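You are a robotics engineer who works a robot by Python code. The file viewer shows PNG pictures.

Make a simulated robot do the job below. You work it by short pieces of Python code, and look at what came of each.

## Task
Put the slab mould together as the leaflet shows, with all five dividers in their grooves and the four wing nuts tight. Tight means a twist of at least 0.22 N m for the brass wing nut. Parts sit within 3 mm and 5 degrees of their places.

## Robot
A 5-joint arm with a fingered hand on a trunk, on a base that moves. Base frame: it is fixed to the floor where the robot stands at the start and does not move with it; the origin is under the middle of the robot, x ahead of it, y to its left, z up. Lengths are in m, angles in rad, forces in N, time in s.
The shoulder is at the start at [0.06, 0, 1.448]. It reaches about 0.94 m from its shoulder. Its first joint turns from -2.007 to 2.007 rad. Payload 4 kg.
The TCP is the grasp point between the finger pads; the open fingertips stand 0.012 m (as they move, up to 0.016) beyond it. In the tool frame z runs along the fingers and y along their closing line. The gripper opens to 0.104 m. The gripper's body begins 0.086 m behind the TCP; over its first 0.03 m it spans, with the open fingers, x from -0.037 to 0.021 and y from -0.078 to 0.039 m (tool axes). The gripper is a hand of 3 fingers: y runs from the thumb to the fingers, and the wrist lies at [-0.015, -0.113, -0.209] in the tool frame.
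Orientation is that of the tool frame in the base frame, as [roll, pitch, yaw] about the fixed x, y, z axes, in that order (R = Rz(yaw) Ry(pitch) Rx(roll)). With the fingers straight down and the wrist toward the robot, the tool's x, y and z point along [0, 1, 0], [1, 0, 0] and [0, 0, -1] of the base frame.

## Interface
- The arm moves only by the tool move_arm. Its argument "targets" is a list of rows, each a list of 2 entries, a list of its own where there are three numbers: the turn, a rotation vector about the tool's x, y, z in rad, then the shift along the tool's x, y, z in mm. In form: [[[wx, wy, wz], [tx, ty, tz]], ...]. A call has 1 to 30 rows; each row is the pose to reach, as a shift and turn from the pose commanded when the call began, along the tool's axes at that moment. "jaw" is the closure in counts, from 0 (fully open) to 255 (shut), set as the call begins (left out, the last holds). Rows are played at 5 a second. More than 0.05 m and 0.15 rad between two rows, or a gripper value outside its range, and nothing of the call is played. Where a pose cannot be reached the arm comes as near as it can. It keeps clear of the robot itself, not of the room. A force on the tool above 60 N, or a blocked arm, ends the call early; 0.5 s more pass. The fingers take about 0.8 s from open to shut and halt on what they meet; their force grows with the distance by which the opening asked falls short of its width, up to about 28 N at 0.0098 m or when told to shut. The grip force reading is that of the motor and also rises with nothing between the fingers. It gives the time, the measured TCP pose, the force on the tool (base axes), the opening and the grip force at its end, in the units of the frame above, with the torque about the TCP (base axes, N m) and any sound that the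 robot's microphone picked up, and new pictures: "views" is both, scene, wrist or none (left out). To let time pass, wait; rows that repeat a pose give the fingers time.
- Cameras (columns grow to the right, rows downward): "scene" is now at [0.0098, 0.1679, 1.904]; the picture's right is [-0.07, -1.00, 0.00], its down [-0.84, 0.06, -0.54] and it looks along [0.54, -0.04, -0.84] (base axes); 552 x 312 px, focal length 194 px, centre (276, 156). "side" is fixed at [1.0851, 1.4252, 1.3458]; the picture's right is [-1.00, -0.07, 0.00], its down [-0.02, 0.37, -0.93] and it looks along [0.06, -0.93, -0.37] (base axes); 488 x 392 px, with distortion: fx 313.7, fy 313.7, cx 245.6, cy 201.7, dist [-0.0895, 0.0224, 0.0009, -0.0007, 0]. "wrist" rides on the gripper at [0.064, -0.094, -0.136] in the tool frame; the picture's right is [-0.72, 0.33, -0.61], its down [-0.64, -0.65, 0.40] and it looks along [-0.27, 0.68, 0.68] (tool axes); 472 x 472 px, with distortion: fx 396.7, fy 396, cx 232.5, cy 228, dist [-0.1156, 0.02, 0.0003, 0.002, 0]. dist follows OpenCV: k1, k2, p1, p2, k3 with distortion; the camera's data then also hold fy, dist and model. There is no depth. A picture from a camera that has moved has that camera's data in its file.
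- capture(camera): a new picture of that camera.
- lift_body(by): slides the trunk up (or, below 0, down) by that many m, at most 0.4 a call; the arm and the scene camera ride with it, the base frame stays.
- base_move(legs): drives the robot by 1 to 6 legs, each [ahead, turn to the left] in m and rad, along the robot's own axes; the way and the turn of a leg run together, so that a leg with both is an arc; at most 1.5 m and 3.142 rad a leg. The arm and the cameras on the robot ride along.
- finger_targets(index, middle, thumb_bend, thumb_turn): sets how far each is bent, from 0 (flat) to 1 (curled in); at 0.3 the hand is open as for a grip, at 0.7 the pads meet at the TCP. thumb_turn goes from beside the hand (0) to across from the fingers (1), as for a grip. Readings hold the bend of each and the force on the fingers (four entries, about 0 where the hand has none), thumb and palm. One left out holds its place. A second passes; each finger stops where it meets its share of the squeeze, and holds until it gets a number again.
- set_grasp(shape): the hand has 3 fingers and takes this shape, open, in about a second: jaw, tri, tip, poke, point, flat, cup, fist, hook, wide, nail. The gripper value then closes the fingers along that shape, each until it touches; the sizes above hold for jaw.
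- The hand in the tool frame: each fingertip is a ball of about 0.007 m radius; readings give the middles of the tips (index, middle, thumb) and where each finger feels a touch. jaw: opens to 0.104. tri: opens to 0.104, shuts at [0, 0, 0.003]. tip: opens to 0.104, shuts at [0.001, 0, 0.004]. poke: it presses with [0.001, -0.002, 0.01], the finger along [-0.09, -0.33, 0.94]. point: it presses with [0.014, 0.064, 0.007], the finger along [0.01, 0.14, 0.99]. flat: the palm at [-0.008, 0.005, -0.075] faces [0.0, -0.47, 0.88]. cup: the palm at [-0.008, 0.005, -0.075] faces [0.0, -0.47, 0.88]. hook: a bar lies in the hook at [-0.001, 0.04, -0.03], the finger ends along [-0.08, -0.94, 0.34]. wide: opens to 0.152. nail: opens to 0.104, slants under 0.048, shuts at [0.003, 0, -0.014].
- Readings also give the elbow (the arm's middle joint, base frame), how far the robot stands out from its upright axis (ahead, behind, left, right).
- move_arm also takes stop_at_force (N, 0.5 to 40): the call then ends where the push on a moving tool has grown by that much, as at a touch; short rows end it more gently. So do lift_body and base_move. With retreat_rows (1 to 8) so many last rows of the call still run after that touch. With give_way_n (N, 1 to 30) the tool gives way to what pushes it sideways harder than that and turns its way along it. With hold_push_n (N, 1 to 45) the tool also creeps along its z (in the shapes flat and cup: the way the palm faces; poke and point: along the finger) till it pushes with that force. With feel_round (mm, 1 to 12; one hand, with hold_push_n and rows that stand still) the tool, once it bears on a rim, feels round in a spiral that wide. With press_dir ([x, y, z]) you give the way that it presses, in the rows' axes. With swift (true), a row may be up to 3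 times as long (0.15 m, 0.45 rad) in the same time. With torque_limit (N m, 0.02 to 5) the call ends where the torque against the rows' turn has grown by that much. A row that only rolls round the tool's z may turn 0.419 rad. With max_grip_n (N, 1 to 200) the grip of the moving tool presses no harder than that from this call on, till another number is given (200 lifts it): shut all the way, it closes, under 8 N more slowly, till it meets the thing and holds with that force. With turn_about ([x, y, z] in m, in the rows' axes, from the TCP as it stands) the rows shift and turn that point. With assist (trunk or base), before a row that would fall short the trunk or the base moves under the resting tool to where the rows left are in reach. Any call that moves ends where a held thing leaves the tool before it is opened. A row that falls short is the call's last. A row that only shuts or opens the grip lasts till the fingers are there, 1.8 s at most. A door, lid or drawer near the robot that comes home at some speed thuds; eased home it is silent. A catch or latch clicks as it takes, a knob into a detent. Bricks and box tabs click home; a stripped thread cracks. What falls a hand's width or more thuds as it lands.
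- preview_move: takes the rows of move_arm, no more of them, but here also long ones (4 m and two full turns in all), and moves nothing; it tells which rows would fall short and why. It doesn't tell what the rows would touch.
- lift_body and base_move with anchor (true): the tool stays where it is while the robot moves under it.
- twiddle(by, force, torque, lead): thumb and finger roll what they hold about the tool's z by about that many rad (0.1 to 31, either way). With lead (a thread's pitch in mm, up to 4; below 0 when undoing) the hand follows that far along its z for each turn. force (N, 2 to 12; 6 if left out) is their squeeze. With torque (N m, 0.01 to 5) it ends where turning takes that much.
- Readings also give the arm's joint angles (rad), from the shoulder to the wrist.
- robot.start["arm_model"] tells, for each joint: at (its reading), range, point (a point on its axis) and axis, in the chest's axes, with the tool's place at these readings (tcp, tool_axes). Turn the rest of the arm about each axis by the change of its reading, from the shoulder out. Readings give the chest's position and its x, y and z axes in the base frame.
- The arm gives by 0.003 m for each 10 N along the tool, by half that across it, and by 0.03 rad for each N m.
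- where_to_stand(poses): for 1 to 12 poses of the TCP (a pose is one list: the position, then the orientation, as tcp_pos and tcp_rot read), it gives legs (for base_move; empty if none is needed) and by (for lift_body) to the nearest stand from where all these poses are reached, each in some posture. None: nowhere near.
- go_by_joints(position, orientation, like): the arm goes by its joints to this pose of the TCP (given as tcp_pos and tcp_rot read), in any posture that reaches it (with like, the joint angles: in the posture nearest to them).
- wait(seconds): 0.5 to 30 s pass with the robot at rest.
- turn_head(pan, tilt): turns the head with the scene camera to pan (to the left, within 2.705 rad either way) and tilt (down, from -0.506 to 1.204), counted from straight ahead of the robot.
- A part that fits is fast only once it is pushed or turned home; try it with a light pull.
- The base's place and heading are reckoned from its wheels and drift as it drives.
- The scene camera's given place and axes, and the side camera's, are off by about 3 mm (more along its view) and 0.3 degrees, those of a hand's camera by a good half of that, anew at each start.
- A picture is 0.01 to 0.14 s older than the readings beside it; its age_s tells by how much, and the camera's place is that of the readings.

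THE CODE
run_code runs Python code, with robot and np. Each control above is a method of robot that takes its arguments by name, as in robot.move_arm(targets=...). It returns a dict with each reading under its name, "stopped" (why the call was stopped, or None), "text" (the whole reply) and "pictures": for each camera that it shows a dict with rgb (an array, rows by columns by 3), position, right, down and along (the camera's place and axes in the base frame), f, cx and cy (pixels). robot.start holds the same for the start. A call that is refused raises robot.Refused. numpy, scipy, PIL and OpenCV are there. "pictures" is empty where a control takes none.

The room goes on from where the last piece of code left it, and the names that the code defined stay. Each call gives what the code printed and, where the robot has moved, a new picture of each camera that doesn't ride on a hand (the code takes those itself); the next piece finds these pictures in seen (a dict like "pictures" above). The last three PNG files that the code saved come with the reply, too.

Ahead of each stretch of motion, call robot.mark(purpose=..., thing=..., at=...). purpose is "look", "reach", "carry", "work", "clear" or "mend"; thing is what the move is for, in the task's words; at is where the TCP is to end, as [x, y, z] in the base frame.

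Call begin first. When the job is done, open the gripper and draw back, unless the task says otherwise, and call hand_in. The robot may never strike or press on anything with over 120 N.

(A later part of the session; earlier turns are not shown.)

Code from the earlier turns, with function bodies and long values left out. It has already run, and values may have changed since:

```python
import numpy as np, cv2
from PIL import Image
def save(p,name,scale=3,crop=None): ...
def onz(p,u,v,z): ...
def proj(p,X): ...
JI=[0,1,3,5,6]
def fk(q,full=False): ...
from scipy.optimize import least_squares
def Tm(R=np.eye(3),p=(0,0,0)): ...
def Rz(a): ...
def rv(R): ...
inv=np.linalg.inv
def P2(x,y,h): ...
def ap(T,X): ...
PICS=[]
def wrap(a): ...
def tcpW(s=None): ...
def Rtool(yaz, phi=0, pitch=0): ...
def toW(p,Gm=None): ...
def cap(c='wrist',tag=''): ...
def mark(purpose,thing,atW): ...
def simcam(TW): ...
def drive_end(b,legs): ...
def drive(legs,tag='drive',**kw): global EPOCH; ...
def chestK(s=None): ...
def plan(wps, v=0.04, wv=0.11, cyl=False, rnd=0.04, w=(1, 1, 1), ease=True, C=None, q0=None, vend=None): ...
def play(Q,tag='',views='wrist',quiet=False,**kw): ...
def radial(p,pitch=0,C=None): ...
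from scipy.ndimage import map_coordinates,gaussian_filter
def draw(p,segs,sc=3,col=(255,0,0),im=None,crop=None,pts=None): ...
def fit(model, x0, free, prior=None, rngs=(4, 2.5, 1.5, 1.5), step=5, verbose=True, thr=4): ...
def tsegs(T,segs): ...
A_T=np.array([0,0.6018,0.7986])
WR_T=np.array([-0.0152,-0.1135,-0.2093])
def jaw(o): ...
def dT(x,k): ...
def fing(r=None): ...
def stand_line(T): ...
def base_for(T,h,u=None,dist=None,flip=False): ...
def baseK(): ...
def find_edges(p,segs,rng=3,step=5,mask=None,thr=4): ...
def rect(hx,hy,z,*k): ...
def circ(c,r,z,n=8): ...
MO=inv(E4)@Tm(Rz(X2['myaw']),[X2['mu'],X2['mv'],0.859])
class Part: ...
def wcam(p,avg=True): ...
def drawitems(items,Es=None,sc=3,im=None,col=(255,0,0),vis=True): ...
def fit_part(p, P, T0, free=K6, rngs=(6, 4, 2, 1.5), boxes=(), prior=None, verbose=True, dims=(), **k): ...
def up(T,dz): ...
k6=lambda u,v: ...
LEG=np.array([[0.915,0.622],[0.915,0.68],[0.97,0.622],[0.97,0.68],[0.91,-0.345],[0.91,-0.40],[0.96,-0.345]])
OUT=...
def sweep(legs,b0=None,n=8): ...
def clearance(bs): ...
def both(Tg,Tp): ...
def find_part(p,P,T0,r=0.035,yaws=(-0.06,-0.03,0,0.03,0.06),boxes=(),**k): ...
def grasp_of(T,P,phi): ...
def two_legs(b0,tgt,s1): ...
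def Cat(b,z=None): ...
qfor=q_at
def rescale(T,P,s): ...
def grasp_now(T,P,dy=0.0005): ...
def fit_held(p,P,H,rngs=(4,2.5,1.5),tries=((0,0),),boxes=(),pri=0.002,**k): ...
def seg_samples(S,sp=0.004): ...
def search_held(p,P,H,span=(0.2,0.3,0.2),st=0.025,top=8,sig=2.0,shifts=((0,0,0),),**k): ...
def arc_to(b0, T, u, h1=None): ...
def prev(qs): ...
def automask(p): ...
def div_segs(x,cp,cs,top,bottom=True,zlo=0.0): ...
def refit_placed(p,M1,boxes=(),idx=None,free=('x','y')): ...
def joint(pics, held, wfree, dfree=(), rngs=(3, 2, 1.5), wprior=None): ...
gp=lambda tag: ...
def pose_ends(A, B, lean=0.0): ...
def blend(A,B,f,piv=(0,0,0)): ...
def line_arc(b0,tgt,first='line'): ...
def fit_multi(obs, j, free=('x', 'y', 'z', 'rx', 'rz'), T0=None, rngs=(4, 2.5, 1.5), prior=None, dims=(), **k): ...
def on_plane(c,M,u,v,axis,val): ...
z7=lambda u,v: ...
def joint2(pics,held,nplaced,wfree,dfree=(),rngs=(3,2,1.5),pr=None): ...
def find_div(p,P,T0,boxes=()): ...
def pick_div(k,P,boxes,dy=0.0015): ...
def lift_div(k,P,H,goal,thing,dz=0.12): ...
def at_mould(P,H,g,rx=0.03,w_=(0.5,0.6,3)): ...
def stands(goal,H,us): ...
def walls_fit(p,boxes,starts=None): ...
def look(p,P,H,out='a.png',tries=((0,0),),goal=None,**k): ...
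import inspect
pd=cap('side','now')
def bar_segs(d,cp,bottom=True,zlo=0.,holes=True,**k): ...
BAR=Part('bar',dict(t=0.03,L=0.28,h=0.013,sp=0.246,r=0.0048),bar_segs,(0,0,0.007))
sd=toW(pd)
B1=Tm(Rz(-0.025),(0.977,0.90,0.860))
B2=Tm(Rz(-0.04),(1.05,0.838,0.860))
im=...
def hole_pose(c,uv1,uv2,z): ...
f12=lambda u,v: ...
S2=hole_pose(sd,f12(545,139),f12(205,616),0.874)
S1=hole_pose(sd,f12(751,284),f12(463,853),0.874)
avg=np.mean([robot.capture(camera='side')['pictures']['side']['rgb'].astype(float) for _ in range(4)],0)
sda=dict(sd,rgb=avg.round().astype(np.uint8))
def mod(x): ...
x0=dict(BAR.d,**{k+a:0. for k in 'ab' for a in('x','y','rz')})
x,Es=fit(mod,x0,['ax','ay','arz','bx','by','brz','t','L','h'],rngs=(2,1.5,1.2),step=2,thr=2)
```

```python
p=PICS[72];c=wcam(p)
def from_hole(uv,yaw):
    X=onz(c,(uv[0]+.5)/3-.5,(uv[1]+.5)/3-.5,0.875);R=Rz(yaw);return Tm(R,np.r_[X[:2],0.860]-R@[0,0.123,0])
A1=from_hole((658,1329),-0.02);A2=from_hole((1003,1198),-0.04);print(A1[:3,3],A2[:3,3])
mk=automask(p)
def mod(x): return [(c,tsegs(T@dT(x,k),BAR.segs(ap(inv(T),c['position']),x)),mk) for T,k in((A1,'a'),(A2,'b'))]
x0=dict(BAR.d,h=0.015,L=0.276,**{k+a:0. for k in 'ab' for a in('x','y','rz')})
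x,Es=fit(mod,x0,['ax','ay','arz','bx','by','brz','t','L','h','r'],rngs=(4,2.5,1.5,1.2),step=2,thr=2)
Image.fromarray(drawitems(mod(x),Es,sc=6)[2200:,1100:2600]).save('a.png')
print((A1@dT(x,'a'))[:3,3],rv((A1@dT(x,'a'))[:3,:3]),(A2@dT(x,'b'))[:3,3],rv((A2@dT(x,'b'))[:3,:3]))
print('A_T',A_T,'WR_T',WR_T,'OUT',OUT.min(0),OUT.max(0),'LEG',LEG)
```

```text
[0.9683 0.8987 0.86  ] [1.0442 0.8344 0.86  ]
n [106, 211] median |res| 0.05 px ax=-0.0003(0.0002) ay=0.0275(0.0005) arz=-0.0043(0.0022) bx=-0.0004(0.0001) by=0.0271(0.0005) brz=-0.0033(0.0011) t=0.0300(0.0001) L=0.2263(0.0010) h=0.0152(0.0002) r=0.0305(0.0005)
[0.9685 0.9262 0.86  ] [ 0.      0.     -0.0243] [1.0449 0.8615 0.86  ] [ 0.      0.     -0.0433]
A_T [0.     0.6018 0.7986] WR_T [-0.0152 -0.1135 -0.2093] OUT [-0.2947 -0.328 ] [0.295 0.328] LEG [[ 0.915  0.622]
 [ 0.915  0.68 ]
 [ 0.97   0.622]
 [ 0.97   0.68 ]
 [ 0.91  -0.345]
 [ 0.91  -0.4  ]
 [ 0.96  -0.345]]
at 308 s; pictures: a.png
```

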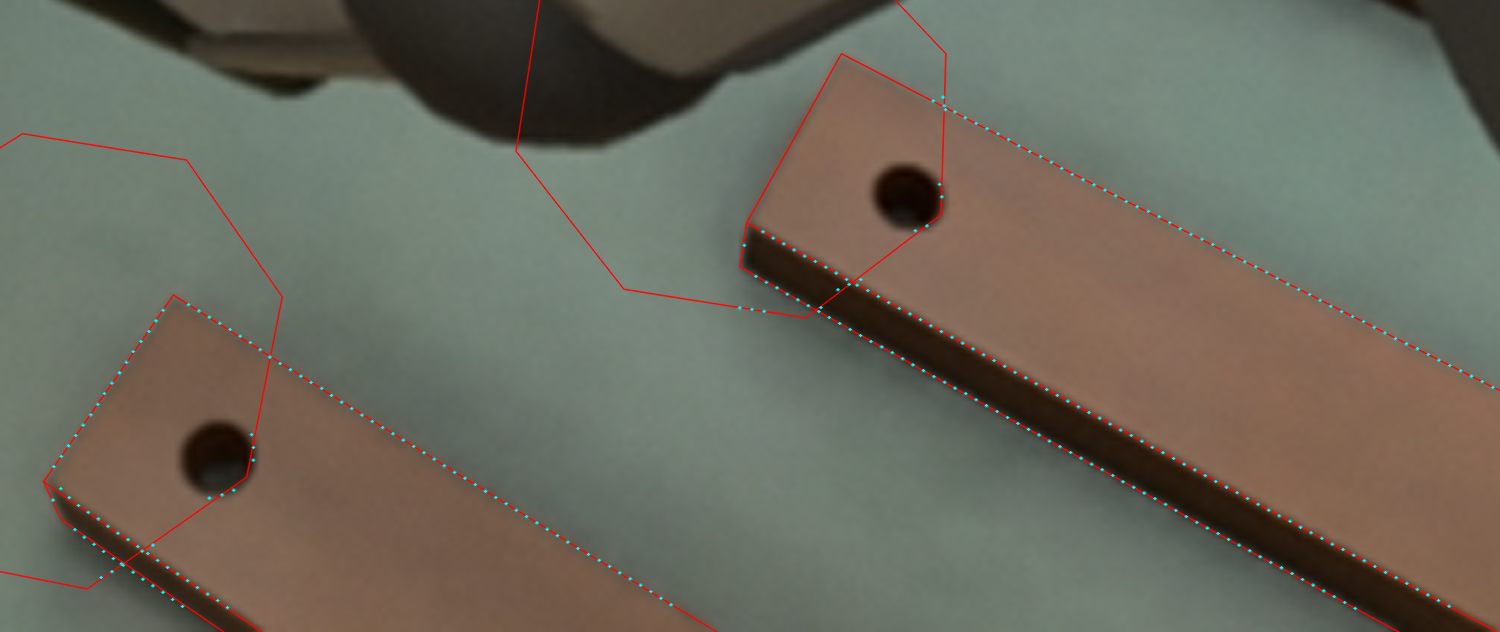

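```python
from scipy.ndimage import map_coordinates
def circle_pts(c,T,r,rng=2.5,n=36,sign=0,mask=None,thr=4,sig=0.6,lin=False):
    # edge points (px) of a circle of radius r about T's origin in T's xy plane; sign +1: brighter outside
    a=np.arange(n)*2*np.pi/n;U=np.stack([np.cos(a),np.sin(a),0*a],1);u0=proj(c,ap(T,U*r));tg=proj(c,ap(T,U*r+1e-4*np.stack([-U[:,1],U[:,0],0*a],1)))-u0
    N=np.stack([tg[:,1],-tg[:,0]],1);N/=np.linalg.norm(N,axis=1)[:,None];N*=np.sign(((proj(c,ap(T,U*r*1.05))-u0)*N).sum(1))[:,None]
    im=gaussian_filter(c['rgb'].astype(np.float32),(sig,sig,0));s=np.arange(-rng-0.25,rng+0.3,0.25);out=[]
    for i in range(n):
        if (u0[i]<2).any() or u0[i,0]>im.shape[1]-3 or u0[i,1]>im.shape[0]-3: continue
        if mask is not None and mask[int(round(u0[i,1])),int(round(u0[i,0]))]: continue
        X=u0[i]+s[:,None]*N[i];v=np.stack([map_coordinates(im[...,k],[X[:,1],X[:,0]],order=3,mode='nearest',prefilter=False) for k in range(3)],1);g=np.gradient(v,0.25,axis=0)
        m=np.linalg.norm(g,axis=1) if sign==0 else sign*g.sum(1)/1.732;j=np.argmax(m[1:-1])+1
        if m[j]<thr or j in(1,len(s)-2): continue
        dd=(m[j-1]-m[j+1])/(2*(m[j-1]-2*m[j]+m[j+1])+1e-9);out.append(np.r_[u0[i]+(s[j]+0.25*dd)*N[i],a[i],m[j]])
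    return np.array(out)
def fit_circle(c,T,r,free_r=True,rngs=(3,2,1.5),**k):
    T=T.copy()
    for rng in rngs:
        E=circle_pts(c,T,r,rng,**k)
        if len(E)<6: return None
        X=np.array([on_plane(c,T,u,v,2,0)[:2] for u,v in E[:,:2]])
        f=lambda x:np.linalg.norm(X-x[:2],axis=1)-(x[2] if free_r else r)
        o=least_squares(f,[0,0,r],loss='cauchy',f_scale=0.0002,x_scale=1e-3);T=T@Tm(p=[o.x[0],o.x[1],0]);r=o.x[2] if free_r else r
    return T[:3,3],r,np.median(np.abs(o.fun)),E
BAR.d.update(h=0.015,L=0.278,r=0.0047)
for A,k in((A1,'a'),(A2,'b')):
    o=fit_circle(c,A@Tm(p=[0,0.123,0.015]),0.0047,sign=1);T=A@dT(x,k);print(o[:3],len(o[3]),'hole to end',x['L']/2-ap(inv(T),o[0])[1],'off axis',ap(inv(T),o[0])[0])
# washer and nuts in the stored close view
p=gp('tray pass');c=wcam(p);f8=lambda u,v:(320+(u+.5)/8-.5,340+(v+.5)/8-.5)
for nm,uv,z,rs in(('washer',(748,876),0.872,(0.012,0.0043)),('nut a',(500,385),0.876,(0.008,0.004)),('nut b',(398,612),0.876,(0.008,0.004))):
    for r_ in rs:
        o=fit_circle(c,Tm(p=onz(c,*f8(*uv),z)),r_);print(nm,o[:3],len(o[3]))
```

```text
(array([0.9709, 1.0216, 0.875 ]), np.float64(0.004806007514789163), np.float64(2.6454591474592802e-05)) 36 hole to end 0.017763563838636948 off axis 2.0928691537247524e-05
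(array([1.0492, 0.9571, 0.875 ]), np.float64(0.004707597131388441), np.float64(2.5709920849518227e-05)) 36 hole to end 0.01743433885698406 off axis 0.00012051003190127751
washer (array([1.1461, 0.8823, 0.872 ]), np.float64(0.012316503155700077), np.float64(5.057503545722892e-05)) 36
washer (array([1.1461, 0.8823, 0.872 ]), np.float64(0.004298146723931284), np.float64(2.8562382075909745e-05)) 36
nut a (array([1.196 , 0.8619, 0.876 ]), np.float64(0.008320756452747876), np.float64(4.259777221108513e-05)) 31
nut a (array([1.1962, 0.8616, 0.876 ]), np.float64(0.004052419680060023), np.float64(6.735481250190163e-05)) 36
nut b (array([1.1861, 0.8904, 0.876 ]), np.float64(0.008383250334900033), np.float64(6.892165034230562e-05)) 29
nut b (array([1.1861, 0.8902, 0.876 ]), np.float64(0.004105479492791115), np.float64(7.868700339750149e-05)) 36
at 308 s; pictures: none, as the robot has not moved
```

```python
BAR.d.update(h=0.015,L=0.281,r=0.00475,t=0.030)
B1=Tm(Rz(-0.0243),(0.9683,0.8987,0.860));B2=Tm(Rz(-0.0433),(1.0442,0.8344,0.860))
for p in PICS:
    if p['cam']=='wrist' and p['tag'] in('lw1 grip','lw2 down','ew1 down','ew1 lift','ew2 lift','b3 approach','lw1 open'): print(p['tag'],p['st']['opening'],p['st']['fingertips'],p['st']['finger forces'],p['st']['touch'] if 'touch' in p['st'] else '')
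# goals in the mould frame: bar's x (closing line) along -v
GL=Tm(Rz(-np.pi/2),(0,0.145,0.0859));GR=Tm(Rz(-np.pi/2),(0,-0.145,0.0859))
BAR.piv=np.array([0,0,0.012])
for phi in(0.47,0.5,0.53,0.56,0.6):
    Tg1=grasp_of(B1,BAR,phi);Tg2=grasp_of(B2,BAR,phi);H=inv(Tg1)@B1
    TL=MO@GL@inv(H);TR_=MO@GR@inv(H)
    c=simcam(np.eye(4));uv=proj(c,ap(H,[[0,0.123,0.015],[0,-0.123,0.015],[0,0.1405,0.015]]))
    w_,d=stand_line(TL);s=(w_[0]-0.61)/d[0]
    print(phi,'holes px',uv.round().tolist(),'| far->right shoulder',*both(Tg2,TR_),'| near->right',*both(Tg1,TR_),'| left stand at u .61: v',w_[1]-s*d[1],'reach',s)
```

```text
lw1 grip 0.0088 [[0.0061, 0.0073, 0.0062], [-0.0111, 0.0074, 0.0044], [-0.0005, -0.0236, 0.0041]] [2.5, 0.3, 0.1, 0.0, 2.2, 0.0] [[0.0056, 0.0027, 0.0058], [-0.0111, 0.0025, 0.0039], [-0.0006, -0.0161, 0.0027]]
lw1 open 0.0332 [[0.0061, 0.023, 0.0036], [-0.0113, 0.0227, 0.0044], [-0.0005, -0.0262, 0.0026]] [0.1, 0.0, 0.0, 0.0, 1.2, 0.1] [None, None, [-0.002, -0.0189, 0.0031]]
lw2 down 0.0504 [[0.0056, 0.0318, 0.0043], [-0.0111, 0.0328, 0.0038], [0.0004, -0.0322, 0.0027]] [0.1, 0.1, 0.0, 0.1, 0.0, 0.0] 
ew1 down 0.0467 [[0.0055, 0.0299, 0.0035], [-0.0104, 0.0302, 0.0043], [-0.0001, -0.0319, 0.003]] [0.0, 0.0, 0.0, 0.0, 0.1, 0.0] 
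ew1 lift 0.0128 [[0.006, 0.0132, 0.0045], [-0.0117, 0.013, 0.0043], [0.0, -0.0135, 0.0028]] [8.9, 5.7, 0.1, 0.1, 14.5, 0.0] [[0.0067, 0.0086, 0.0024], [-0.011, 0.0082, 0.0036], [0.0001, -0.0088, 0.0033]]
ew2 lift 0.0133 [[0.0055, 0.0121, 0.0046], [-0.0108, 0.013, 0.0028], [0.0001, -0.0154, 0.0028]] [9.7, 4.7, 0.0, 0.1, 14.3, 0.0] [[0.0044, 0.0081, 0.0039], [-0.0114, 0.0084, 0.0029], [0.0001, -0.0105, 0.0035]]
b3 approach 0.0202 [[0.0059, 0.0171, 0.0036], [-0.0104, 0.0167, 0.004], [-0.0006, -0.0189, 0.0025]] [0.0, 0.0, 0.0, 0.0, 0.1, 0.0] 
0.47 holes px [[-10.0, 196.0], [472.0, 406.0], [-38.0, 183.0]] | far->right shoulder [0.6611 0.5857] [0.3016 0.5585] | near->right [0.619  0.6593] [0.2682 0.6432] | left stand at u .61: v 0.9755966330562053 reach 0.673633129911019
0.5 holes px [[-8.0, 202.0], [478.0, 403.0], [-36.0, 189.0]] | far->right shoulder [0.6512 0.5658] [0.3171 0.5435] | near->right [0.607  0.6387] [0.2861 0.6287] | left stand at u .61: v 0.9337124167822477 reach 0.6346985662790521
0.53 holes px [[-7.0, 207.0], [483.0, 400.0], [-33.0, 195.0]] | far->right shoulder [0.6427 0.5465] [0.3314 0.5287] | near->right [0.5965 0.6186] [0.3027 0.6143] | left stand at u .61: v 0.8969634773410549 reach 0.6006051322665544
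0.56 holes px [[-5.0, 212.0], [488.0, 397.0], [-31.0, 201.0]] | far->right shoulder [0.6355 0.5277] [0.3445 0.514 ] | near->right [0.5874 0.599 ] [0.3181 0.5999] | left stand at u .61: v 0.8645052063228502 reach 0.5705243004618639
0.6 holes px [[-2.0, 219.0], [494.0, 393.0], [-27.0, 209.0]] | far->right shoulder [0.6277 0.5037] [0.3603 0.4947] | near->right [0.5774 0.5738] [0.3367 0.581 ] | left stand at u .61: v 0.8267676307214678 reach 0.5355526412509831
at 308 s; pictures: none, as the robot has not moved
```

```python
OFF=0.017
def bar_grasp(B,phi,zmid=0.0074,off=OFF):
    # jaw pose whose middle fingertip is zmid over the bar's underside
    R=Rtool(np.arctan2(B[1,0],B[0,0]),phi);p=ap(B,[0.0005,off,0]);p=p-R@[0,0,0.0035];p[2]=B[2,3]+zmid-(R@[-0.011,0,0.0042])[2];return Tm(R,p)
Tg=bar_grasp(B1,0.51);H0=inv(Tg)@B1;print('tip heights',ap(Tg,[[0.006,0.022,0.004],[-0.011,0.022,0.0042],[0,-0.022,0.003]])[:,2]-0.86)
tgt,dist,az=base_for(Tg,-1.15,u=0.56);print(tgt,dist,az)
b0=baseK()
for s1 in(0.10,0.13,0.16):
    lg=two_legs(b0,tgt,s1);print(np.array(lg),clearance(sweep(lg)))
C1=Cat(tgt);Th=up(Tg,0.085);qh=qfor(Th,C1);print(qh[JI],qfor(Tg,C1)[JI])
c=simcam(Th);print('hover view',proj(c,ap(B1,[[0,0.123,0.015],[0,0,0.015],[0,-0.123,0.015]])).round())
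TL=MO@GL@inv(H0)
for h in(-1.6,-2.0):
    print(base_for(TL,h,u=0.61))
T=tcpW();Q=plan([up(T,0.115),qh+np.array([0.55,0,0,0,0,0,0])*1,qh],v=0.045,cyl=True,rnd=0.05)
print(len(Q),np.array([(chestK()@fk(q))[:3,3] for q in Q]))
```

```text
tip heights [0.0159 0.0074 0.0138]
[ 0.56    0.6913 -1.15  ] 0.31492335993933296 0.5505415004638254
[[ 0.1    -0.7169]
 [ 0.0941  1.1825]] 0.006112798411548439
[[ 0.13   -0.6417]
 [ 0.0617  1.1073]] 0.003236871208142935
[[ 0.16   -0.5655]
 [ 0.0293  1.0311]] 0.0004984709677907061
[-1.7008  0.692   2.358  -0.7079  0.7489] [-1.7008  0.9764  2.234  -0.8684  0.7489]
hover view [[ 47. 308.]
 [223. 387.]
 [412. 462.]]
(array([ 0.61,  1.01, -1.6 ]), np.float64(0.6580105102249163), np.float64(-1.0170866006287809))
(array([ 0.61  ,  1.0421, -2.    ]), np.float64(0.7021618919646094), np.float64(-1.0170866006287809))
23 [[1.0604 0.1938 0.9351]
 [1.0604 0.1938 0.949 ]
 [1.0604 0.1938 0.9768]
 [1.0607 0.1948 1.0114]
 [1.0684 0.2183 1.0387]
 [1.0802 0.2615 1.0375]
 [1.0888 0.3039 1.0296]
 [1.0945 0.3457 1.0217]
 [1.0972 0.3869 1.0138]
 [1.097  0.4271 1.0058]
 [1.0942 0.4663 0.9979]
 [1.0887 0.5042 0.99  ]
 [1.0808 0.5408 0.982 ]
 [1.0704 0.5758 0.9741]
 [1.0616 0.6117 0.9669]
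 [1.0618 0.6514 0.9625]
 [1.0703 0.6915 0.9614]
 [1.0787 0.7318 0.9614]
 [1.0836 0.7726 0.9614]
 [1.085  0.8138 0.9614]
 [1.0833 0.849  0.9614]
 [1.0807 0.8724 0.9614]
 [1.079  0.884  0.9614]]
at 308 s; pictures: none, as the robot has not moved
```

```python
PHI=0.53
Tg=bar_grasp(B1,PHI);H0=inv(Tg)@B1
print(np.round(OUT[np.argsort(-np.linalg.norm(OUT,axis=1))[:6]],3),np.linalg.norm(OUT,axis=1).max())
for u in(0.54,0.53,0.52):
    tgt,dist,az=base_for(Tg,-1.15,u=u);print(tgt,dist,az)
    for s1 in(0.08,0.12,0.16):
        lg=two_legs(b0,tgt,s1);print(np.array(lg).ravel(),clearance(sweep(lg,n=20)))
    tl=base_for(MO@GL@inv(H0),-1.9,u=0.61);print('left',tl)
    for s1 in(-0.08,-0.15,-0.2):
        lg=two_legs(tgt,tl[0],s1);print('  back',np.array(lg).ravel(),clearance(sweep(lg,tgt,n=20)))
    lg,be=arc_to(tgt,MO@GL@inv(H0),0.61);print('  arc',np.array(lg),be,clearance(sweep(lg,tgt,n=20)))
```

```text
[[-0.09  -0.328]
 [ 0.09   0.328]
 [-0.09   0.328]
 [ 0.09  -0.328]
 [ 0.045 -0.328]
 [-0.045 -0.328]] 0.34012350697945004
[ 0.54    0.6691 -1.15  ] 0.34170100804319314 0.5665947683947915
[ 0.08   -0.9134  0.1482  1.379 ] 0.010115946028013372
[ 0.12   -0.8275  0.1047  1.2931] 0.008873415752852493
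[ 0.16   -0.7403  0.0611  1.2059] 0.0035083820995659098
left (array([ 0.61  ,  1.0093, -1.9   ]), np.float64(0.6675834905484825), np.float64(-1.001033332697815))
  back [-0.08   -0.6634 -0.2731 -0.0866] 0.04168374088899297
  back [-0.15   -0.8066 -0.2073  0.0566] 0.04718659618844435
  back [-0.2    -0.9079 -0.1604  0.1579] 0.050779851690385854
  arc [[-0.3929 -1.2235]] [ 0.61    1.0313 -2.3735] 0.05829447158000746
[ 0.53    0.6628 -1.15  ] 0.3535530893857717 0.5665947683947915
[ 0.08   -0.9863  0.1605  1.4518] 0.009444767914380814
[ 0.12   -0.9045  0.1167  1.3701] 0.0065219324813244155
[ 0.16   -0.8215  0.0729  1.2871] 0.00354624428615778
left (array([ 0.61  ,  1.0093, -1.9   ]), np.float64(0.6675834905484825), np.float64(-1.001033332697815))
  back [-0.08   -0.7069 -0.2816 -0.0431] 0.05041280401764764
  back [-0.15   -0.8464 -0.2162  0.0964] 0.0543599179271964
  back [-0.2    -0.9449 -0.1696  0.1949] 0.05688439107378496
  arc [[-0.4045 -1.2682]] [ 0.61    1.0321 -2.4182] 0.06265081906338013
[ 0.52    0.6564 -1.15  ] 0.36540517072835027 0.5665947683947915
[ 0.08   -1.0532  0.1732  1.5188] 0.009794673637771902
[ 0.12   -0.9754  0.1291  1.4409] 0.007105497956197475
[ 0.16   -0.8963  0.0851  1.3619] 0.006997872823564947
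left (array([ 0.61  ,  1.0093, -1.9   ]), np.float64(0.6675834905484825), np.float64(-1.001033332697815))
  back [-0.08   -0.7484 -0.2903 -0.0016] 0.05945426678700756
  back [-0.15   -0.8841 -0.2254  0.1341] 0.06232810099336273
  back [-0.2    -0.9799 -0.179   0.2299] 0.06409393355783546
  arc [[-0.4161 -1.311 ]] [ 0.61    1.0328 -2.461 ] 0.06889082011026347
at 308 s; pictures: none, as the robot has not moved
```

```python
for u,h in((0.545,-1.17),(0.53,-1.17),(0.515,-1.17)):
    tgt,dist,az=base_for(Tg,h,u=u);print(tgt,dist,az,qfor(Tg,Cat(tgt))[JI])
    for s1 in(0.0,-0.03,-0.06):
        lg=two_legs(b0,tgt,s1);sw=sweep(lg,n=20);cl=[clearance([b]) for b in sw];print('  ',np.array(lg).ravel(),min(cl),sw[np.argmin(cl)],cl[-1])
for p in PICS:
    if p['cam']=='scene': 
        b=inv(np.eye(4))@p['G']@P2(*p['st']['robot x, y, heading']);bb=np.array([b[0,3],b[1,3],np.arctan2(b[1,0],b[0,0])]);print(p['tag'],bb.round(3),round(clearance([bb]),3),end=' | ')
```

```text
[ 0.545   0.6721 -1.17  ] 0.33707886864239744 0.5665947683947915 [-1.7369  0.9879  2.1653 -0.8222  0.7721]
   [ 0.     -1.0259  0.2283  1.4715] 0.015996945741782533 [ 0.6134  0.8687 -1.8721] 0.04964833183760002
   [-0.03   -1.0865  0.2607  1.5321] 0.01856235512049364 [ 0.6148  0.8761 -1.8872] 0.049648330683482816
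   [-0.06   -1.1465  0.2932  1.592 ] 0.021312545701187586 [ 0.6358  0.9093 -2.5328] 0.04964832690078628
[ 0.53    0.6626 -1.17  ] 0.3548569906562653 0.5665947683947915 [-1.7369  0.9944  2.1114 -0.7748  0.7721]
   [ 0.     -1.1251  0.2471  1.5707] 0.01573760569858388 [ 0.6134  0.8687 -2.4032] 0.055294197181600425
   [-0.03   -1.1813  0.2798  1.6269] 0.01873649842905386 [ 0.6225  0.887  -2.4425] 0.05529418642068118
   [-0.06   -1.2369  0.3125  1.6825] 0.0222243742245185 [ 0.6346  0.9067 -2.5433] 0.05529415749407009
[ 0.515  0.653 -1.17 ] 0.37263511267013316 0.5665947683947915 [-1.7369  1.0033  2.0558 -0.7281  0.7721]
   [ 0.     -1.2122  0.2666  1.6578] 0.01569667989693107 [ 0.6134  0.8687 -1.858 ] 0.06543744054530709
   [-0.03   -1.2645  0.2996  1.7101] 0.01822202770782791 [ 0.6145  0.8746 -1.8685] 0.0654374821288622
   [-0.06   -1.3162  0.3326  1.7618] 0.02087152419553048 [ 0.6155  0.8805 -1.8788] 0.06543748210547652
start [-0.001 -0.001  0.217] 0.678 | drive [ 0.424 -0.239 -1.622] 0.163 | head [ 0.424 -0.239 -1.622] 0.163 |  [ 0.424 -0.239 -1.622] 0.163 | to mould [ 0.517  0.147 -1.556] 0.325 |  [ 0.517  0.146 -1.556] 0.325 |  [ 0.517  0.146 -1.556] 0.325 | to lw2 [ 0.52   0.287 -1.545] 0.224 | to near [ 0.523  0.136 -1.546] 0.323 | to ew1 [ 0.521  0.95  -1.584] 0.183 | ew1 shift [ 0.517  0.936 -1.588] 0.176 | ew1 shift [ 0.521  0.886 -1.595] 0.128 |  [ 0.521  0.886 -1.595] 0.128 | to ew2 [ 0.597  0.47  -0.129] 0.058 | head [ 0.597  0.47  -0.129] 0.058 | to rack stand [ 0.594  1.046 -2.029] 0.155 | to mould w2 [ 0.535 -0.248 -1.211] 0.093 | trim w2 [ 0.554 -0.281 -1.11 ] 0.068 | to rack 2 [ 0.582  1.019 -2.426] 0.147 | to mould w1 [ 0.515 -0.248 -0.822] 0.112 | to rack 3 [ 0.628  1.157 -1.716] 0.262 | to mould b1 [ 0.601  0.862 -1.608] 0.069 | to rack 4 [ 0.611  1.108 -1.595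] 0.231 | to mould b2 [ 0.55   0.711 -1.839] 0.039 | to rack 5 [ 0.617  1.205 -1.582] 0.309 | to mould b3 [ 0.609  0.866 -1.616] 0.064 | bars [ 0.609  0.866 -1.616] 0.064 | now [ 0.609  0.866 -1.616] 0.064 |
at 308 s; pictures: none, as the robot has not moved
```

```python
def three_legs(b0,tgt,a=0.0,b=0.0,sign=1):
    f=lambda x:[[a,x[0]],[x[1],0.],[b,wrap(tgt[2]-b0[2])-x[0]]]
    d=tgt[:2]-b0[:2];r=least_squares(lambda x:drive_end(b0,f(x))[:2]-tgt[:2],[wrap(np.arctan2(sign*d[1],sign*d[0])-b0[2]),sign*np.linalg.norm(d)]);return f(r.x)
tgt,dist,az=base_for(Tg,-1.17,u=0.538)
lg=three_legs(b0,tgt,0.0,0.03);print(np.array(lg),clearance(sweep(lg,n=20)))
C1=Cat(tgt);Th=up(Tg,0.095);qh=qfor(Th,C1)
T=tcpW();qm=qfor(radial([1.04,0.50,1.03]),chestK());qm[6]=qh[6]
Q=plan([up(T,0.115),qm,qh],v=0.045,cyl=True,rnd=0.06)
print(len(Q),np.array([(chestK()@fk(q))[:3,3] for q in Q])[::2])
mark('clear','blue divider',T[:3,3]+[0,0,0.1])
r=play([Q[0]]*2+Q[:6],'b3 clear',jaw=jaw(0.020),views='wrist') if False else None
prev(Q[1:])
```

```text
[[ 0.     -0.3679]
 [ 0.1877  0.    ]
 [ 0.03    0.8135]] 0.015845643048511916
24 [[1.0604 0.1938 0.9351]
 [1.0604 0.1938 0.9758]
 [1.0654 0.2139 1.0382]
 [1.0784 0.2858 1.0479]
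 [1.0833 0.3583 1.0462]
 [1.0798 0.428  1.0445]
 [1.0773 0.5012 1.0404]
 [1.1003 0.5851 1.028 ]
 [1.122  0.6684 1.0133]
 [1.1298 0.7529 0.9987]
 [1.1241 0.8362 0.9841]
 [1.1119 0.8939 0.9737]]
every row is in reach
fingertips at the last pose, as now bent (base frame): [[1.223, 0.662, 0.969], [1.217, 0.65, 0.962], [1.21, 0.666, 0.967]]
at 308 s; pictures: scene, side
```

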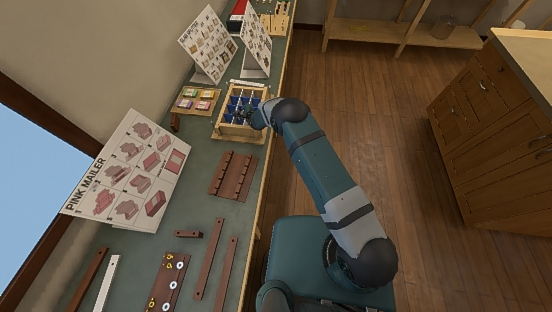

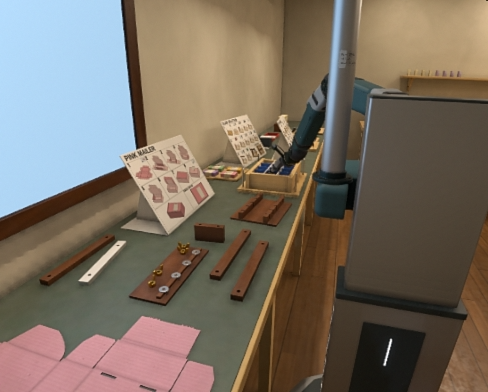

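```python
T=tcpW();mark('clear','blue divider',T[:3,3]+[0,0,0.1])
Q=plan([up(T,0.10)],v=0.04)
r=play([Q[0]]*2+Q,'b3 clear',jaw=jaw(0.020),views='wrist');fing()
save(gp('b3 clear'),'a.png',2.5)
```

```text
t 310.6 stop None | tcpW [1.06   0.1942 1.0336] y [-0.1193 -0.9915  0.0514] z [ 0.6658 -0.1182 -0.7367] | F [-0.2395  0.7698  0.3   ] M [ 0.0313 -0.0046  0.03  ] open 0.0205 grip 0.1 | q [-0.628  0.974  1.428 -0.239  0.946] base [ 0.6085  0.8656 -1.6158] chest z 1.2488
   >> ["joints allow a turn about the tool's z of: [0.0, 0.0]"]
bend [0.63, 0.62, 0.62, 1.0] ff [0.0, 0.0, 0.0, 0.1, 0.1, 0.1] tips [[0.0055, 0.0172, 0.0036], [-0.0099, 0.0174, 0.0041], [-0.0004, -0.0178, 0.003]] touch None
at 311 s; pictures: scene, side, a.png
```

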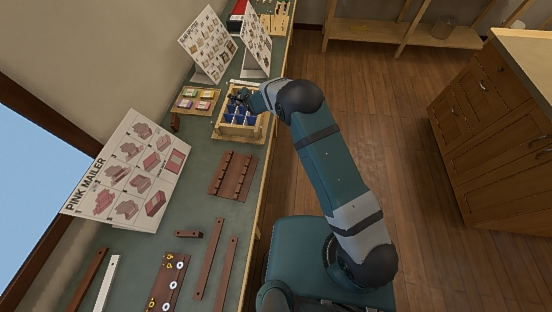

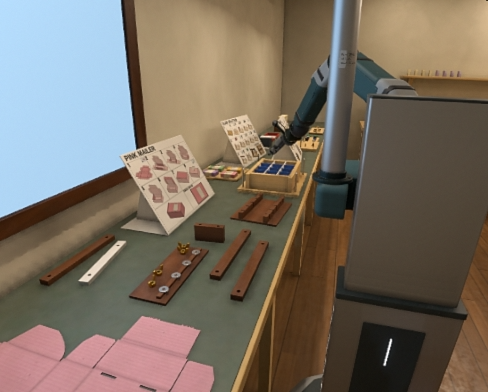

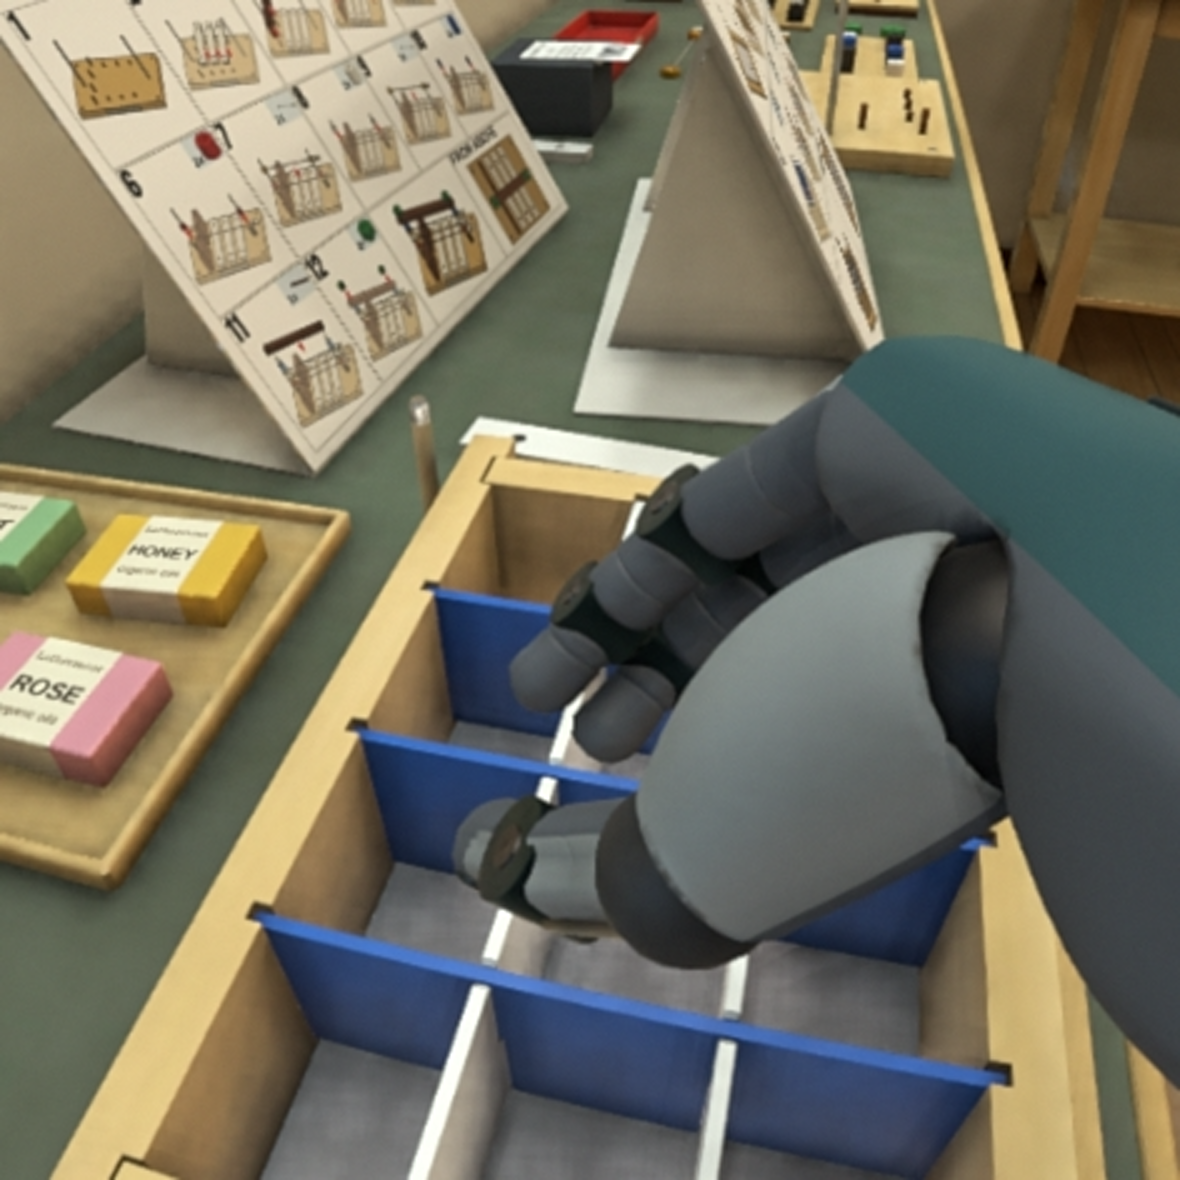

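```python
mark('reach','brown bar',Tg[:3,3])
Q=plan([qm,qh],v=0.045,cyl=True,rnd=0.08)
r=play(Q,'to bar1',jaw=jaw(0.046),views='wrist')
lg=three_legs(baseK(),tgt,0.0,0.03);print(np.array(lg))
r=drive(lg,'bar1 stand');p=cap('wrist','bar1 hover')
c=wcam(p);im=None
for T in(B1,B2): im=draw(c,tsegs(T,BAR.segs(ap(inv(T),c['position']))),3,im=im)
Image.fromarray(im).save('a.png');save(gp('to bar1'),'b.png',3)
```

```text
t 314.9 stop None | tcpW [1.1074 0.9004 0.9706] y [ 0.8934 -0.4492  0.0057] z [ 0.2303  0.4471 -0.8643] | F [-0.0279 -0.4114  0.1   ] M [-0.0071  0.0394  0.01  ] open 0.0453 grip 0.1 | q [-1.73   0.695  2.271 -0.635  0.763] base [ 0.6085  0.8656 -1.6158] chest z 1.2488
   >> ["joints allow a turn about the tool's z of: [0.0, 0.0]"]
[[ 0.     -0.3751]
 [ 0.1843  0.    ]
 [ 0.03    0.8162]]
t 319.8 stop None | tcpW [0.97   0.9231 0.9705] y [ 0.9999 -0.0144  0.0031] z [ 0.0099  0.502  -0.8648] | F [0.1792 0.1337 0.3   ] M [0.0081 0.0116 0.03  ] open 0.0453 grip 0.1 | q [-1.733  0.695  2.269 -0.634  0.766] base [ 0.5406  0.6752 -1.1588] chest z 1.2476
at 320 s; pictures: scene, side, a.png, b.png
```

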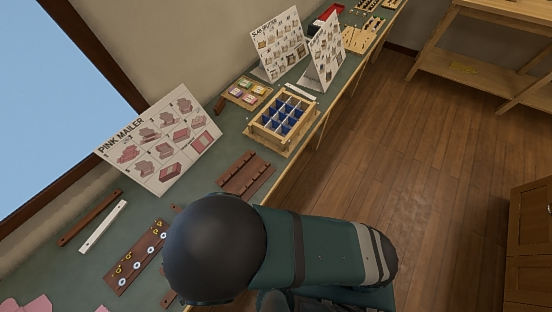

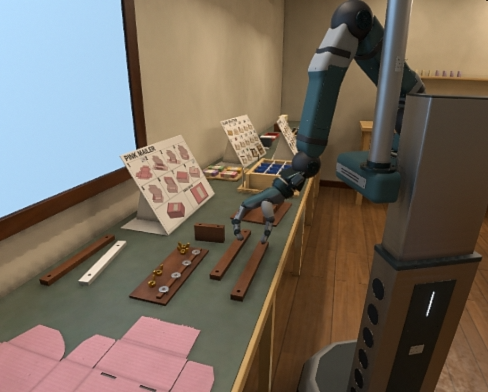

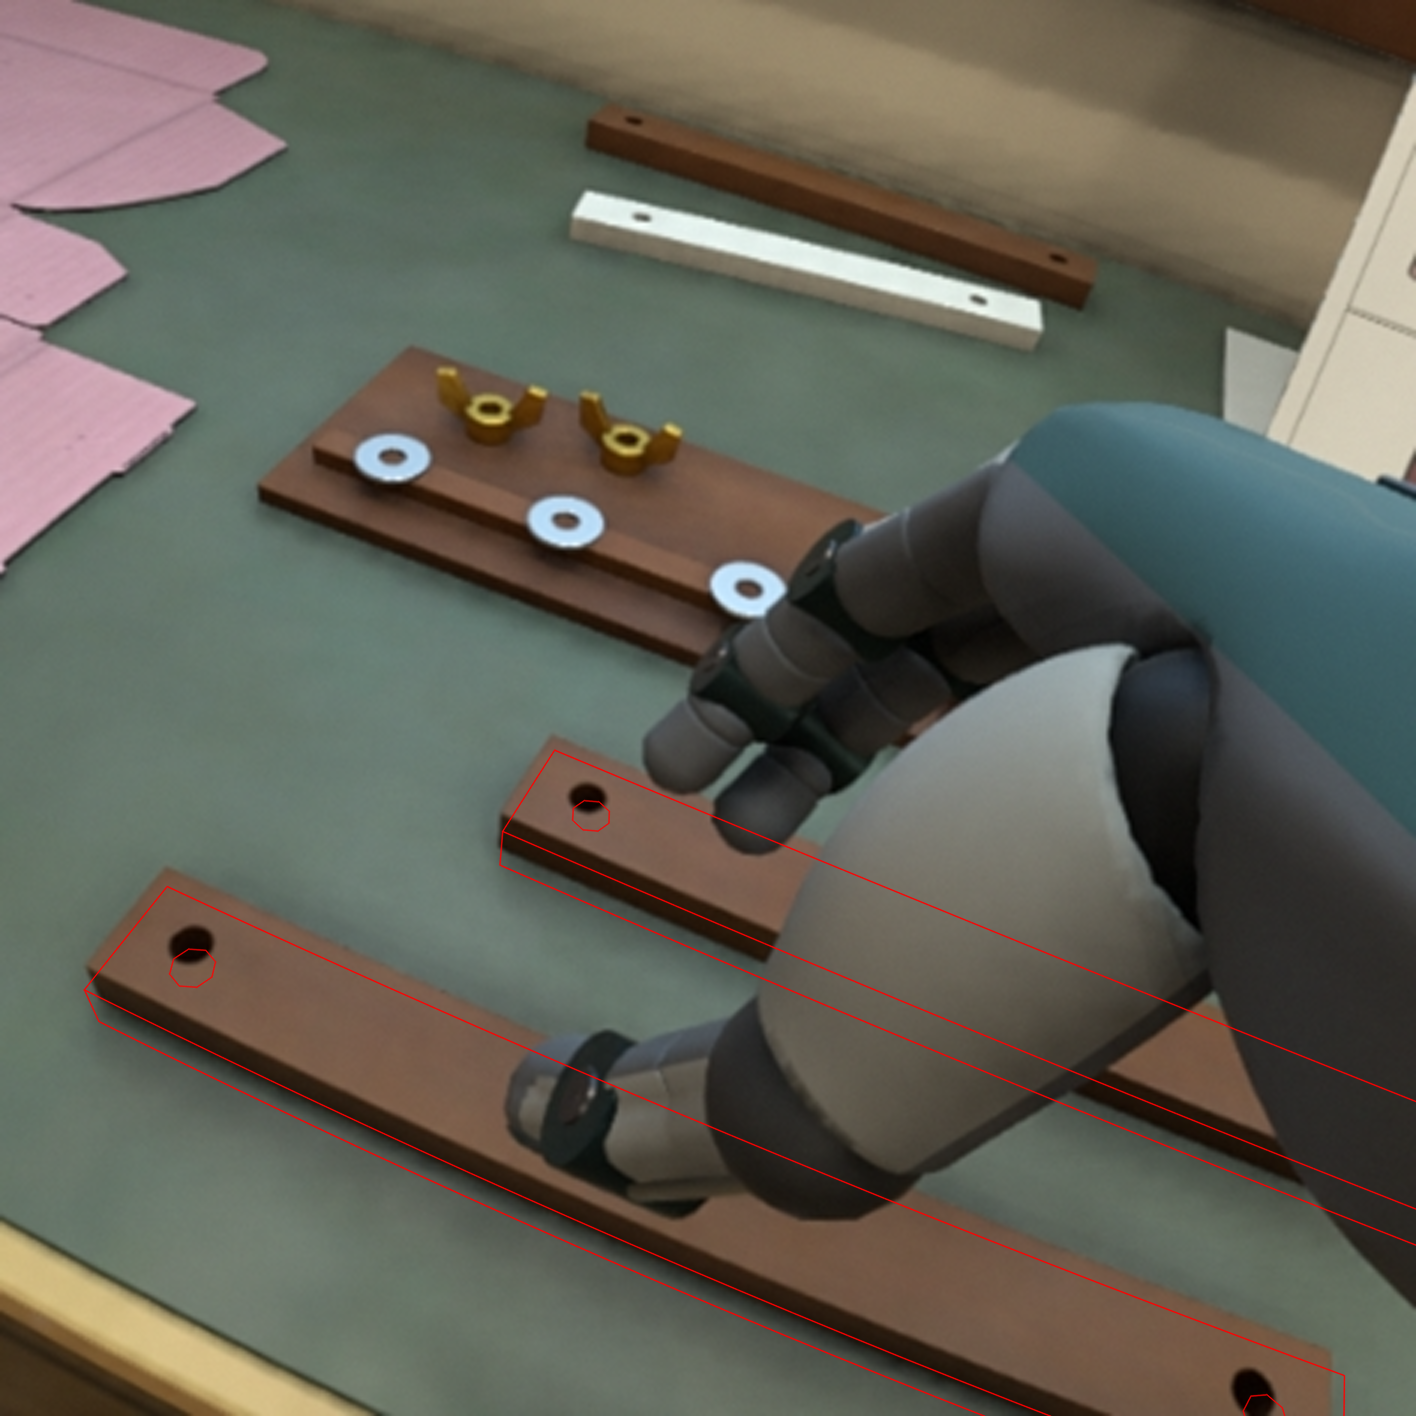

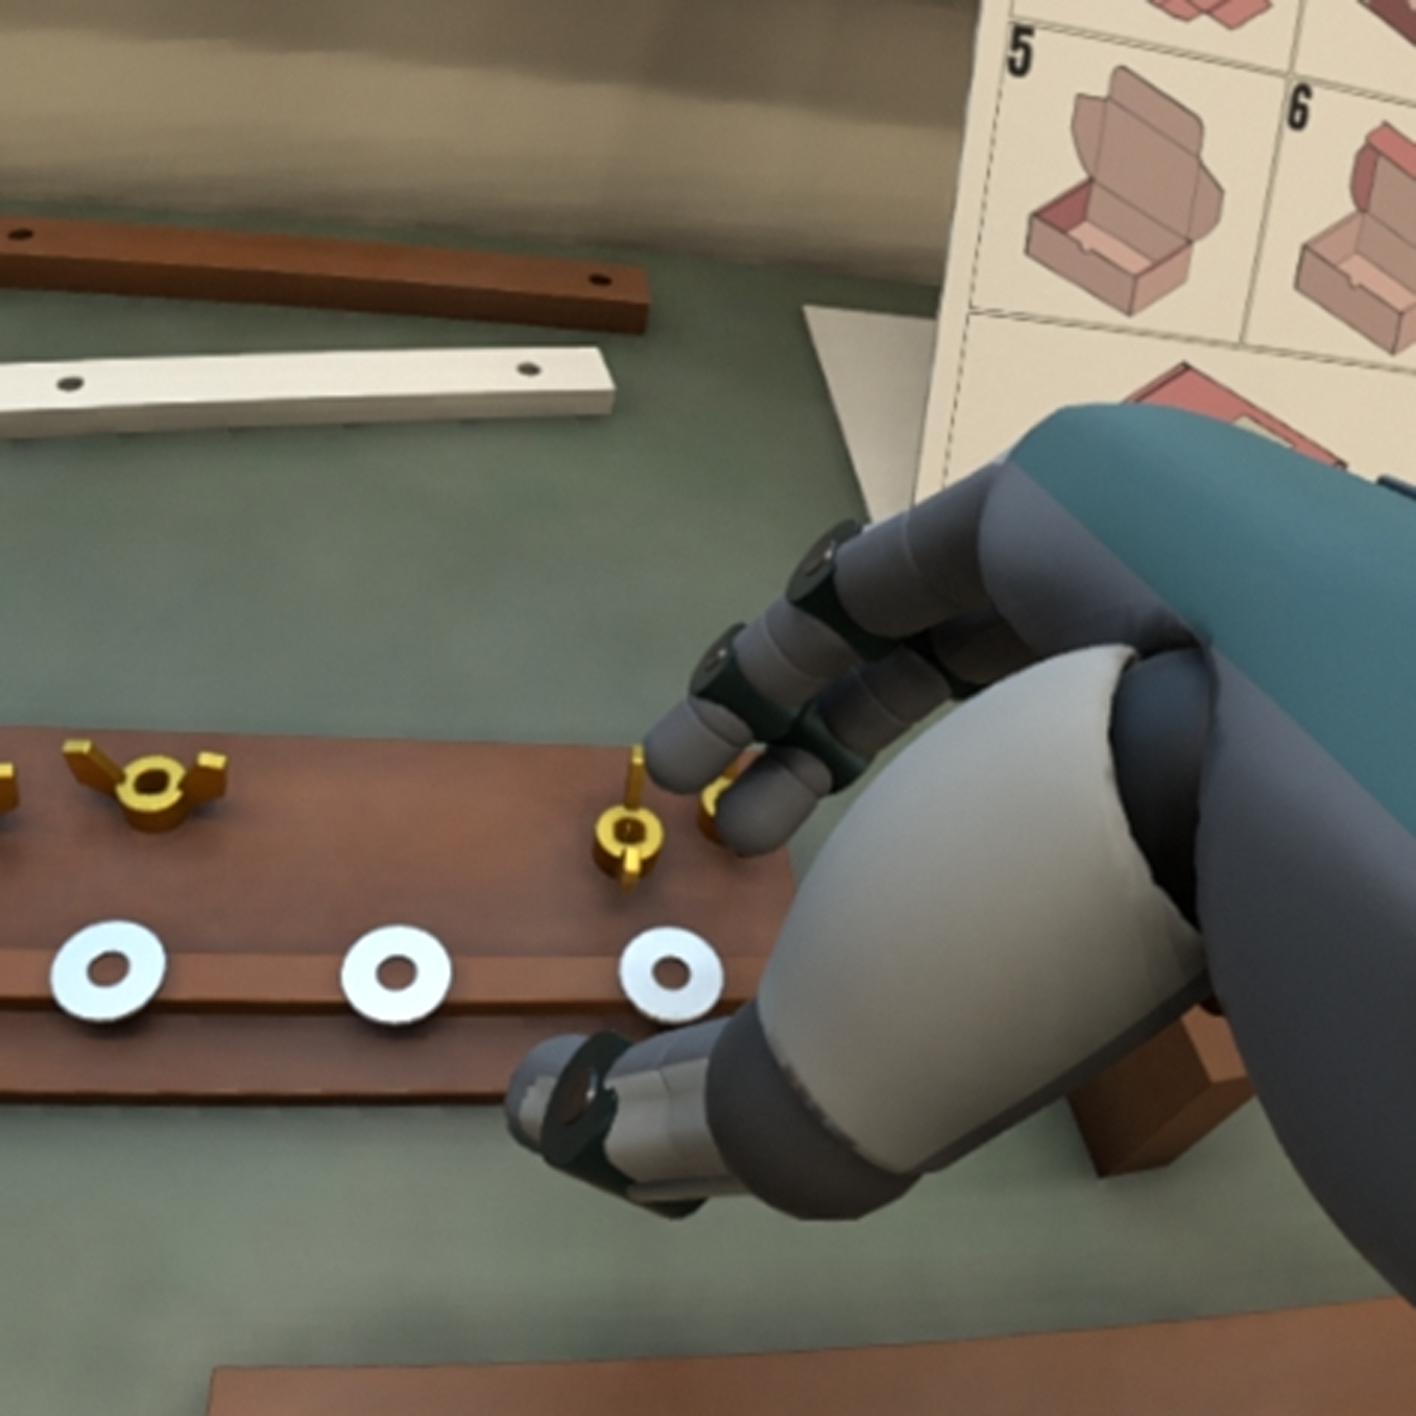

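```python
def bar_segs(d,cp,bottom=True,zlo=0.,holes=False,**k):
    a,b,h=d['t']/2,d['L']/2,d['h'];S=[]
    C4=[(-a,-b),(a,-b),(a,b),(-a,b)];vis=[cp[1]<-b,cp[0]>a,cp[1]>b,cp[0]<-a]
    for i in range(4):
        P_,Q_=C4[i],C4[(i+1)%4];S.append((np.r_[P_,h],np.r_[Q_,h]))
        if vis[i] and bottom: S.append((np.r_[P_,0],np.r_[Q_,0]))
        if vis[i] or vis[i-1]: S.append((np.r_[P_,0],np.r_[P_,h]))
    if holes:
        for s in(-1,1): S+=circ((0,s*d['sp']/2),d['r'],h,12)
    return S
BAR.segf=bar_segs
p=gp('bar1 hover');c=wcam(p)
T1,it,Es=find_part(p,BAR,B1,r=0.012,yaws=(-0.02,0,0.02))
T1,it,Es,x,sc=fit_part(p,BAR,T1,free=('x','y','z','rz'),rngs=(2,1.5),dims=('t','h'))
for s in(1,-1):
    o=fit_circle(c,T1@Tm(p=[0,s*0.123,0.015]),0.00475,sign=1);print(ap(inv(T1),o[0]),o[1:3],len(o[3]))
print(T1[:3,3],rv(T1[:3,:3]))
T2,it2,Es2=find_part(p,BAR,T1@inv(B1)@B2,r=0.006,yaws=(-0.01,0,0.01))
o=fit_circle(c,T2@Tm(p=[0,0.123,0.015]),0.00475,sign=1);print(ap(inv(T2),o[0]))
Image.fromarray(drawitems(it,Es,im=drawitems(it2,Es2))).save('a.png')
```

```text
n [232] median |res| 0.18 px x=0.0003(0.0001) y=-0.0007(0.0001) z=0.0006(0.0002) rz=-0.0012(0.0003)
found [0.9726 0.902  0.8606] -0.02552405803023111 score 152 232
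n [237] median |res| 0.05 px x=0.0001(0.0001) y=0.0000(0.0001) z=-0.0023(0.0003) rz=-0.0001(0.0003) t=0.0299(0.0001) h=0.0172(0.0002)
[0.001 0.124 0.015] (np.float64(0.004799516702086053), np.float64(2.6866270502581228e-05)) 36
[ 0.0009 -0.1242  0.015 ] (np.float64(0.004788129022553709), np.float64(3.1157989972960785e-05)) 26
[0.9727 0.902  0.8583] [ 0.      0.     -0.0256]
n [79] median |res| 0.09 px x=-0.0000(0.0007) y=-0.0001(0.0004) z=0.0018(0.0011) rz=0.0083(0.0008)
found [1.0484 0.8375 0.8601] -0.04637197793914702 score 78 79
[0.0003 0.1229 0.015 ]
at 320 s; pictures: a.png
```

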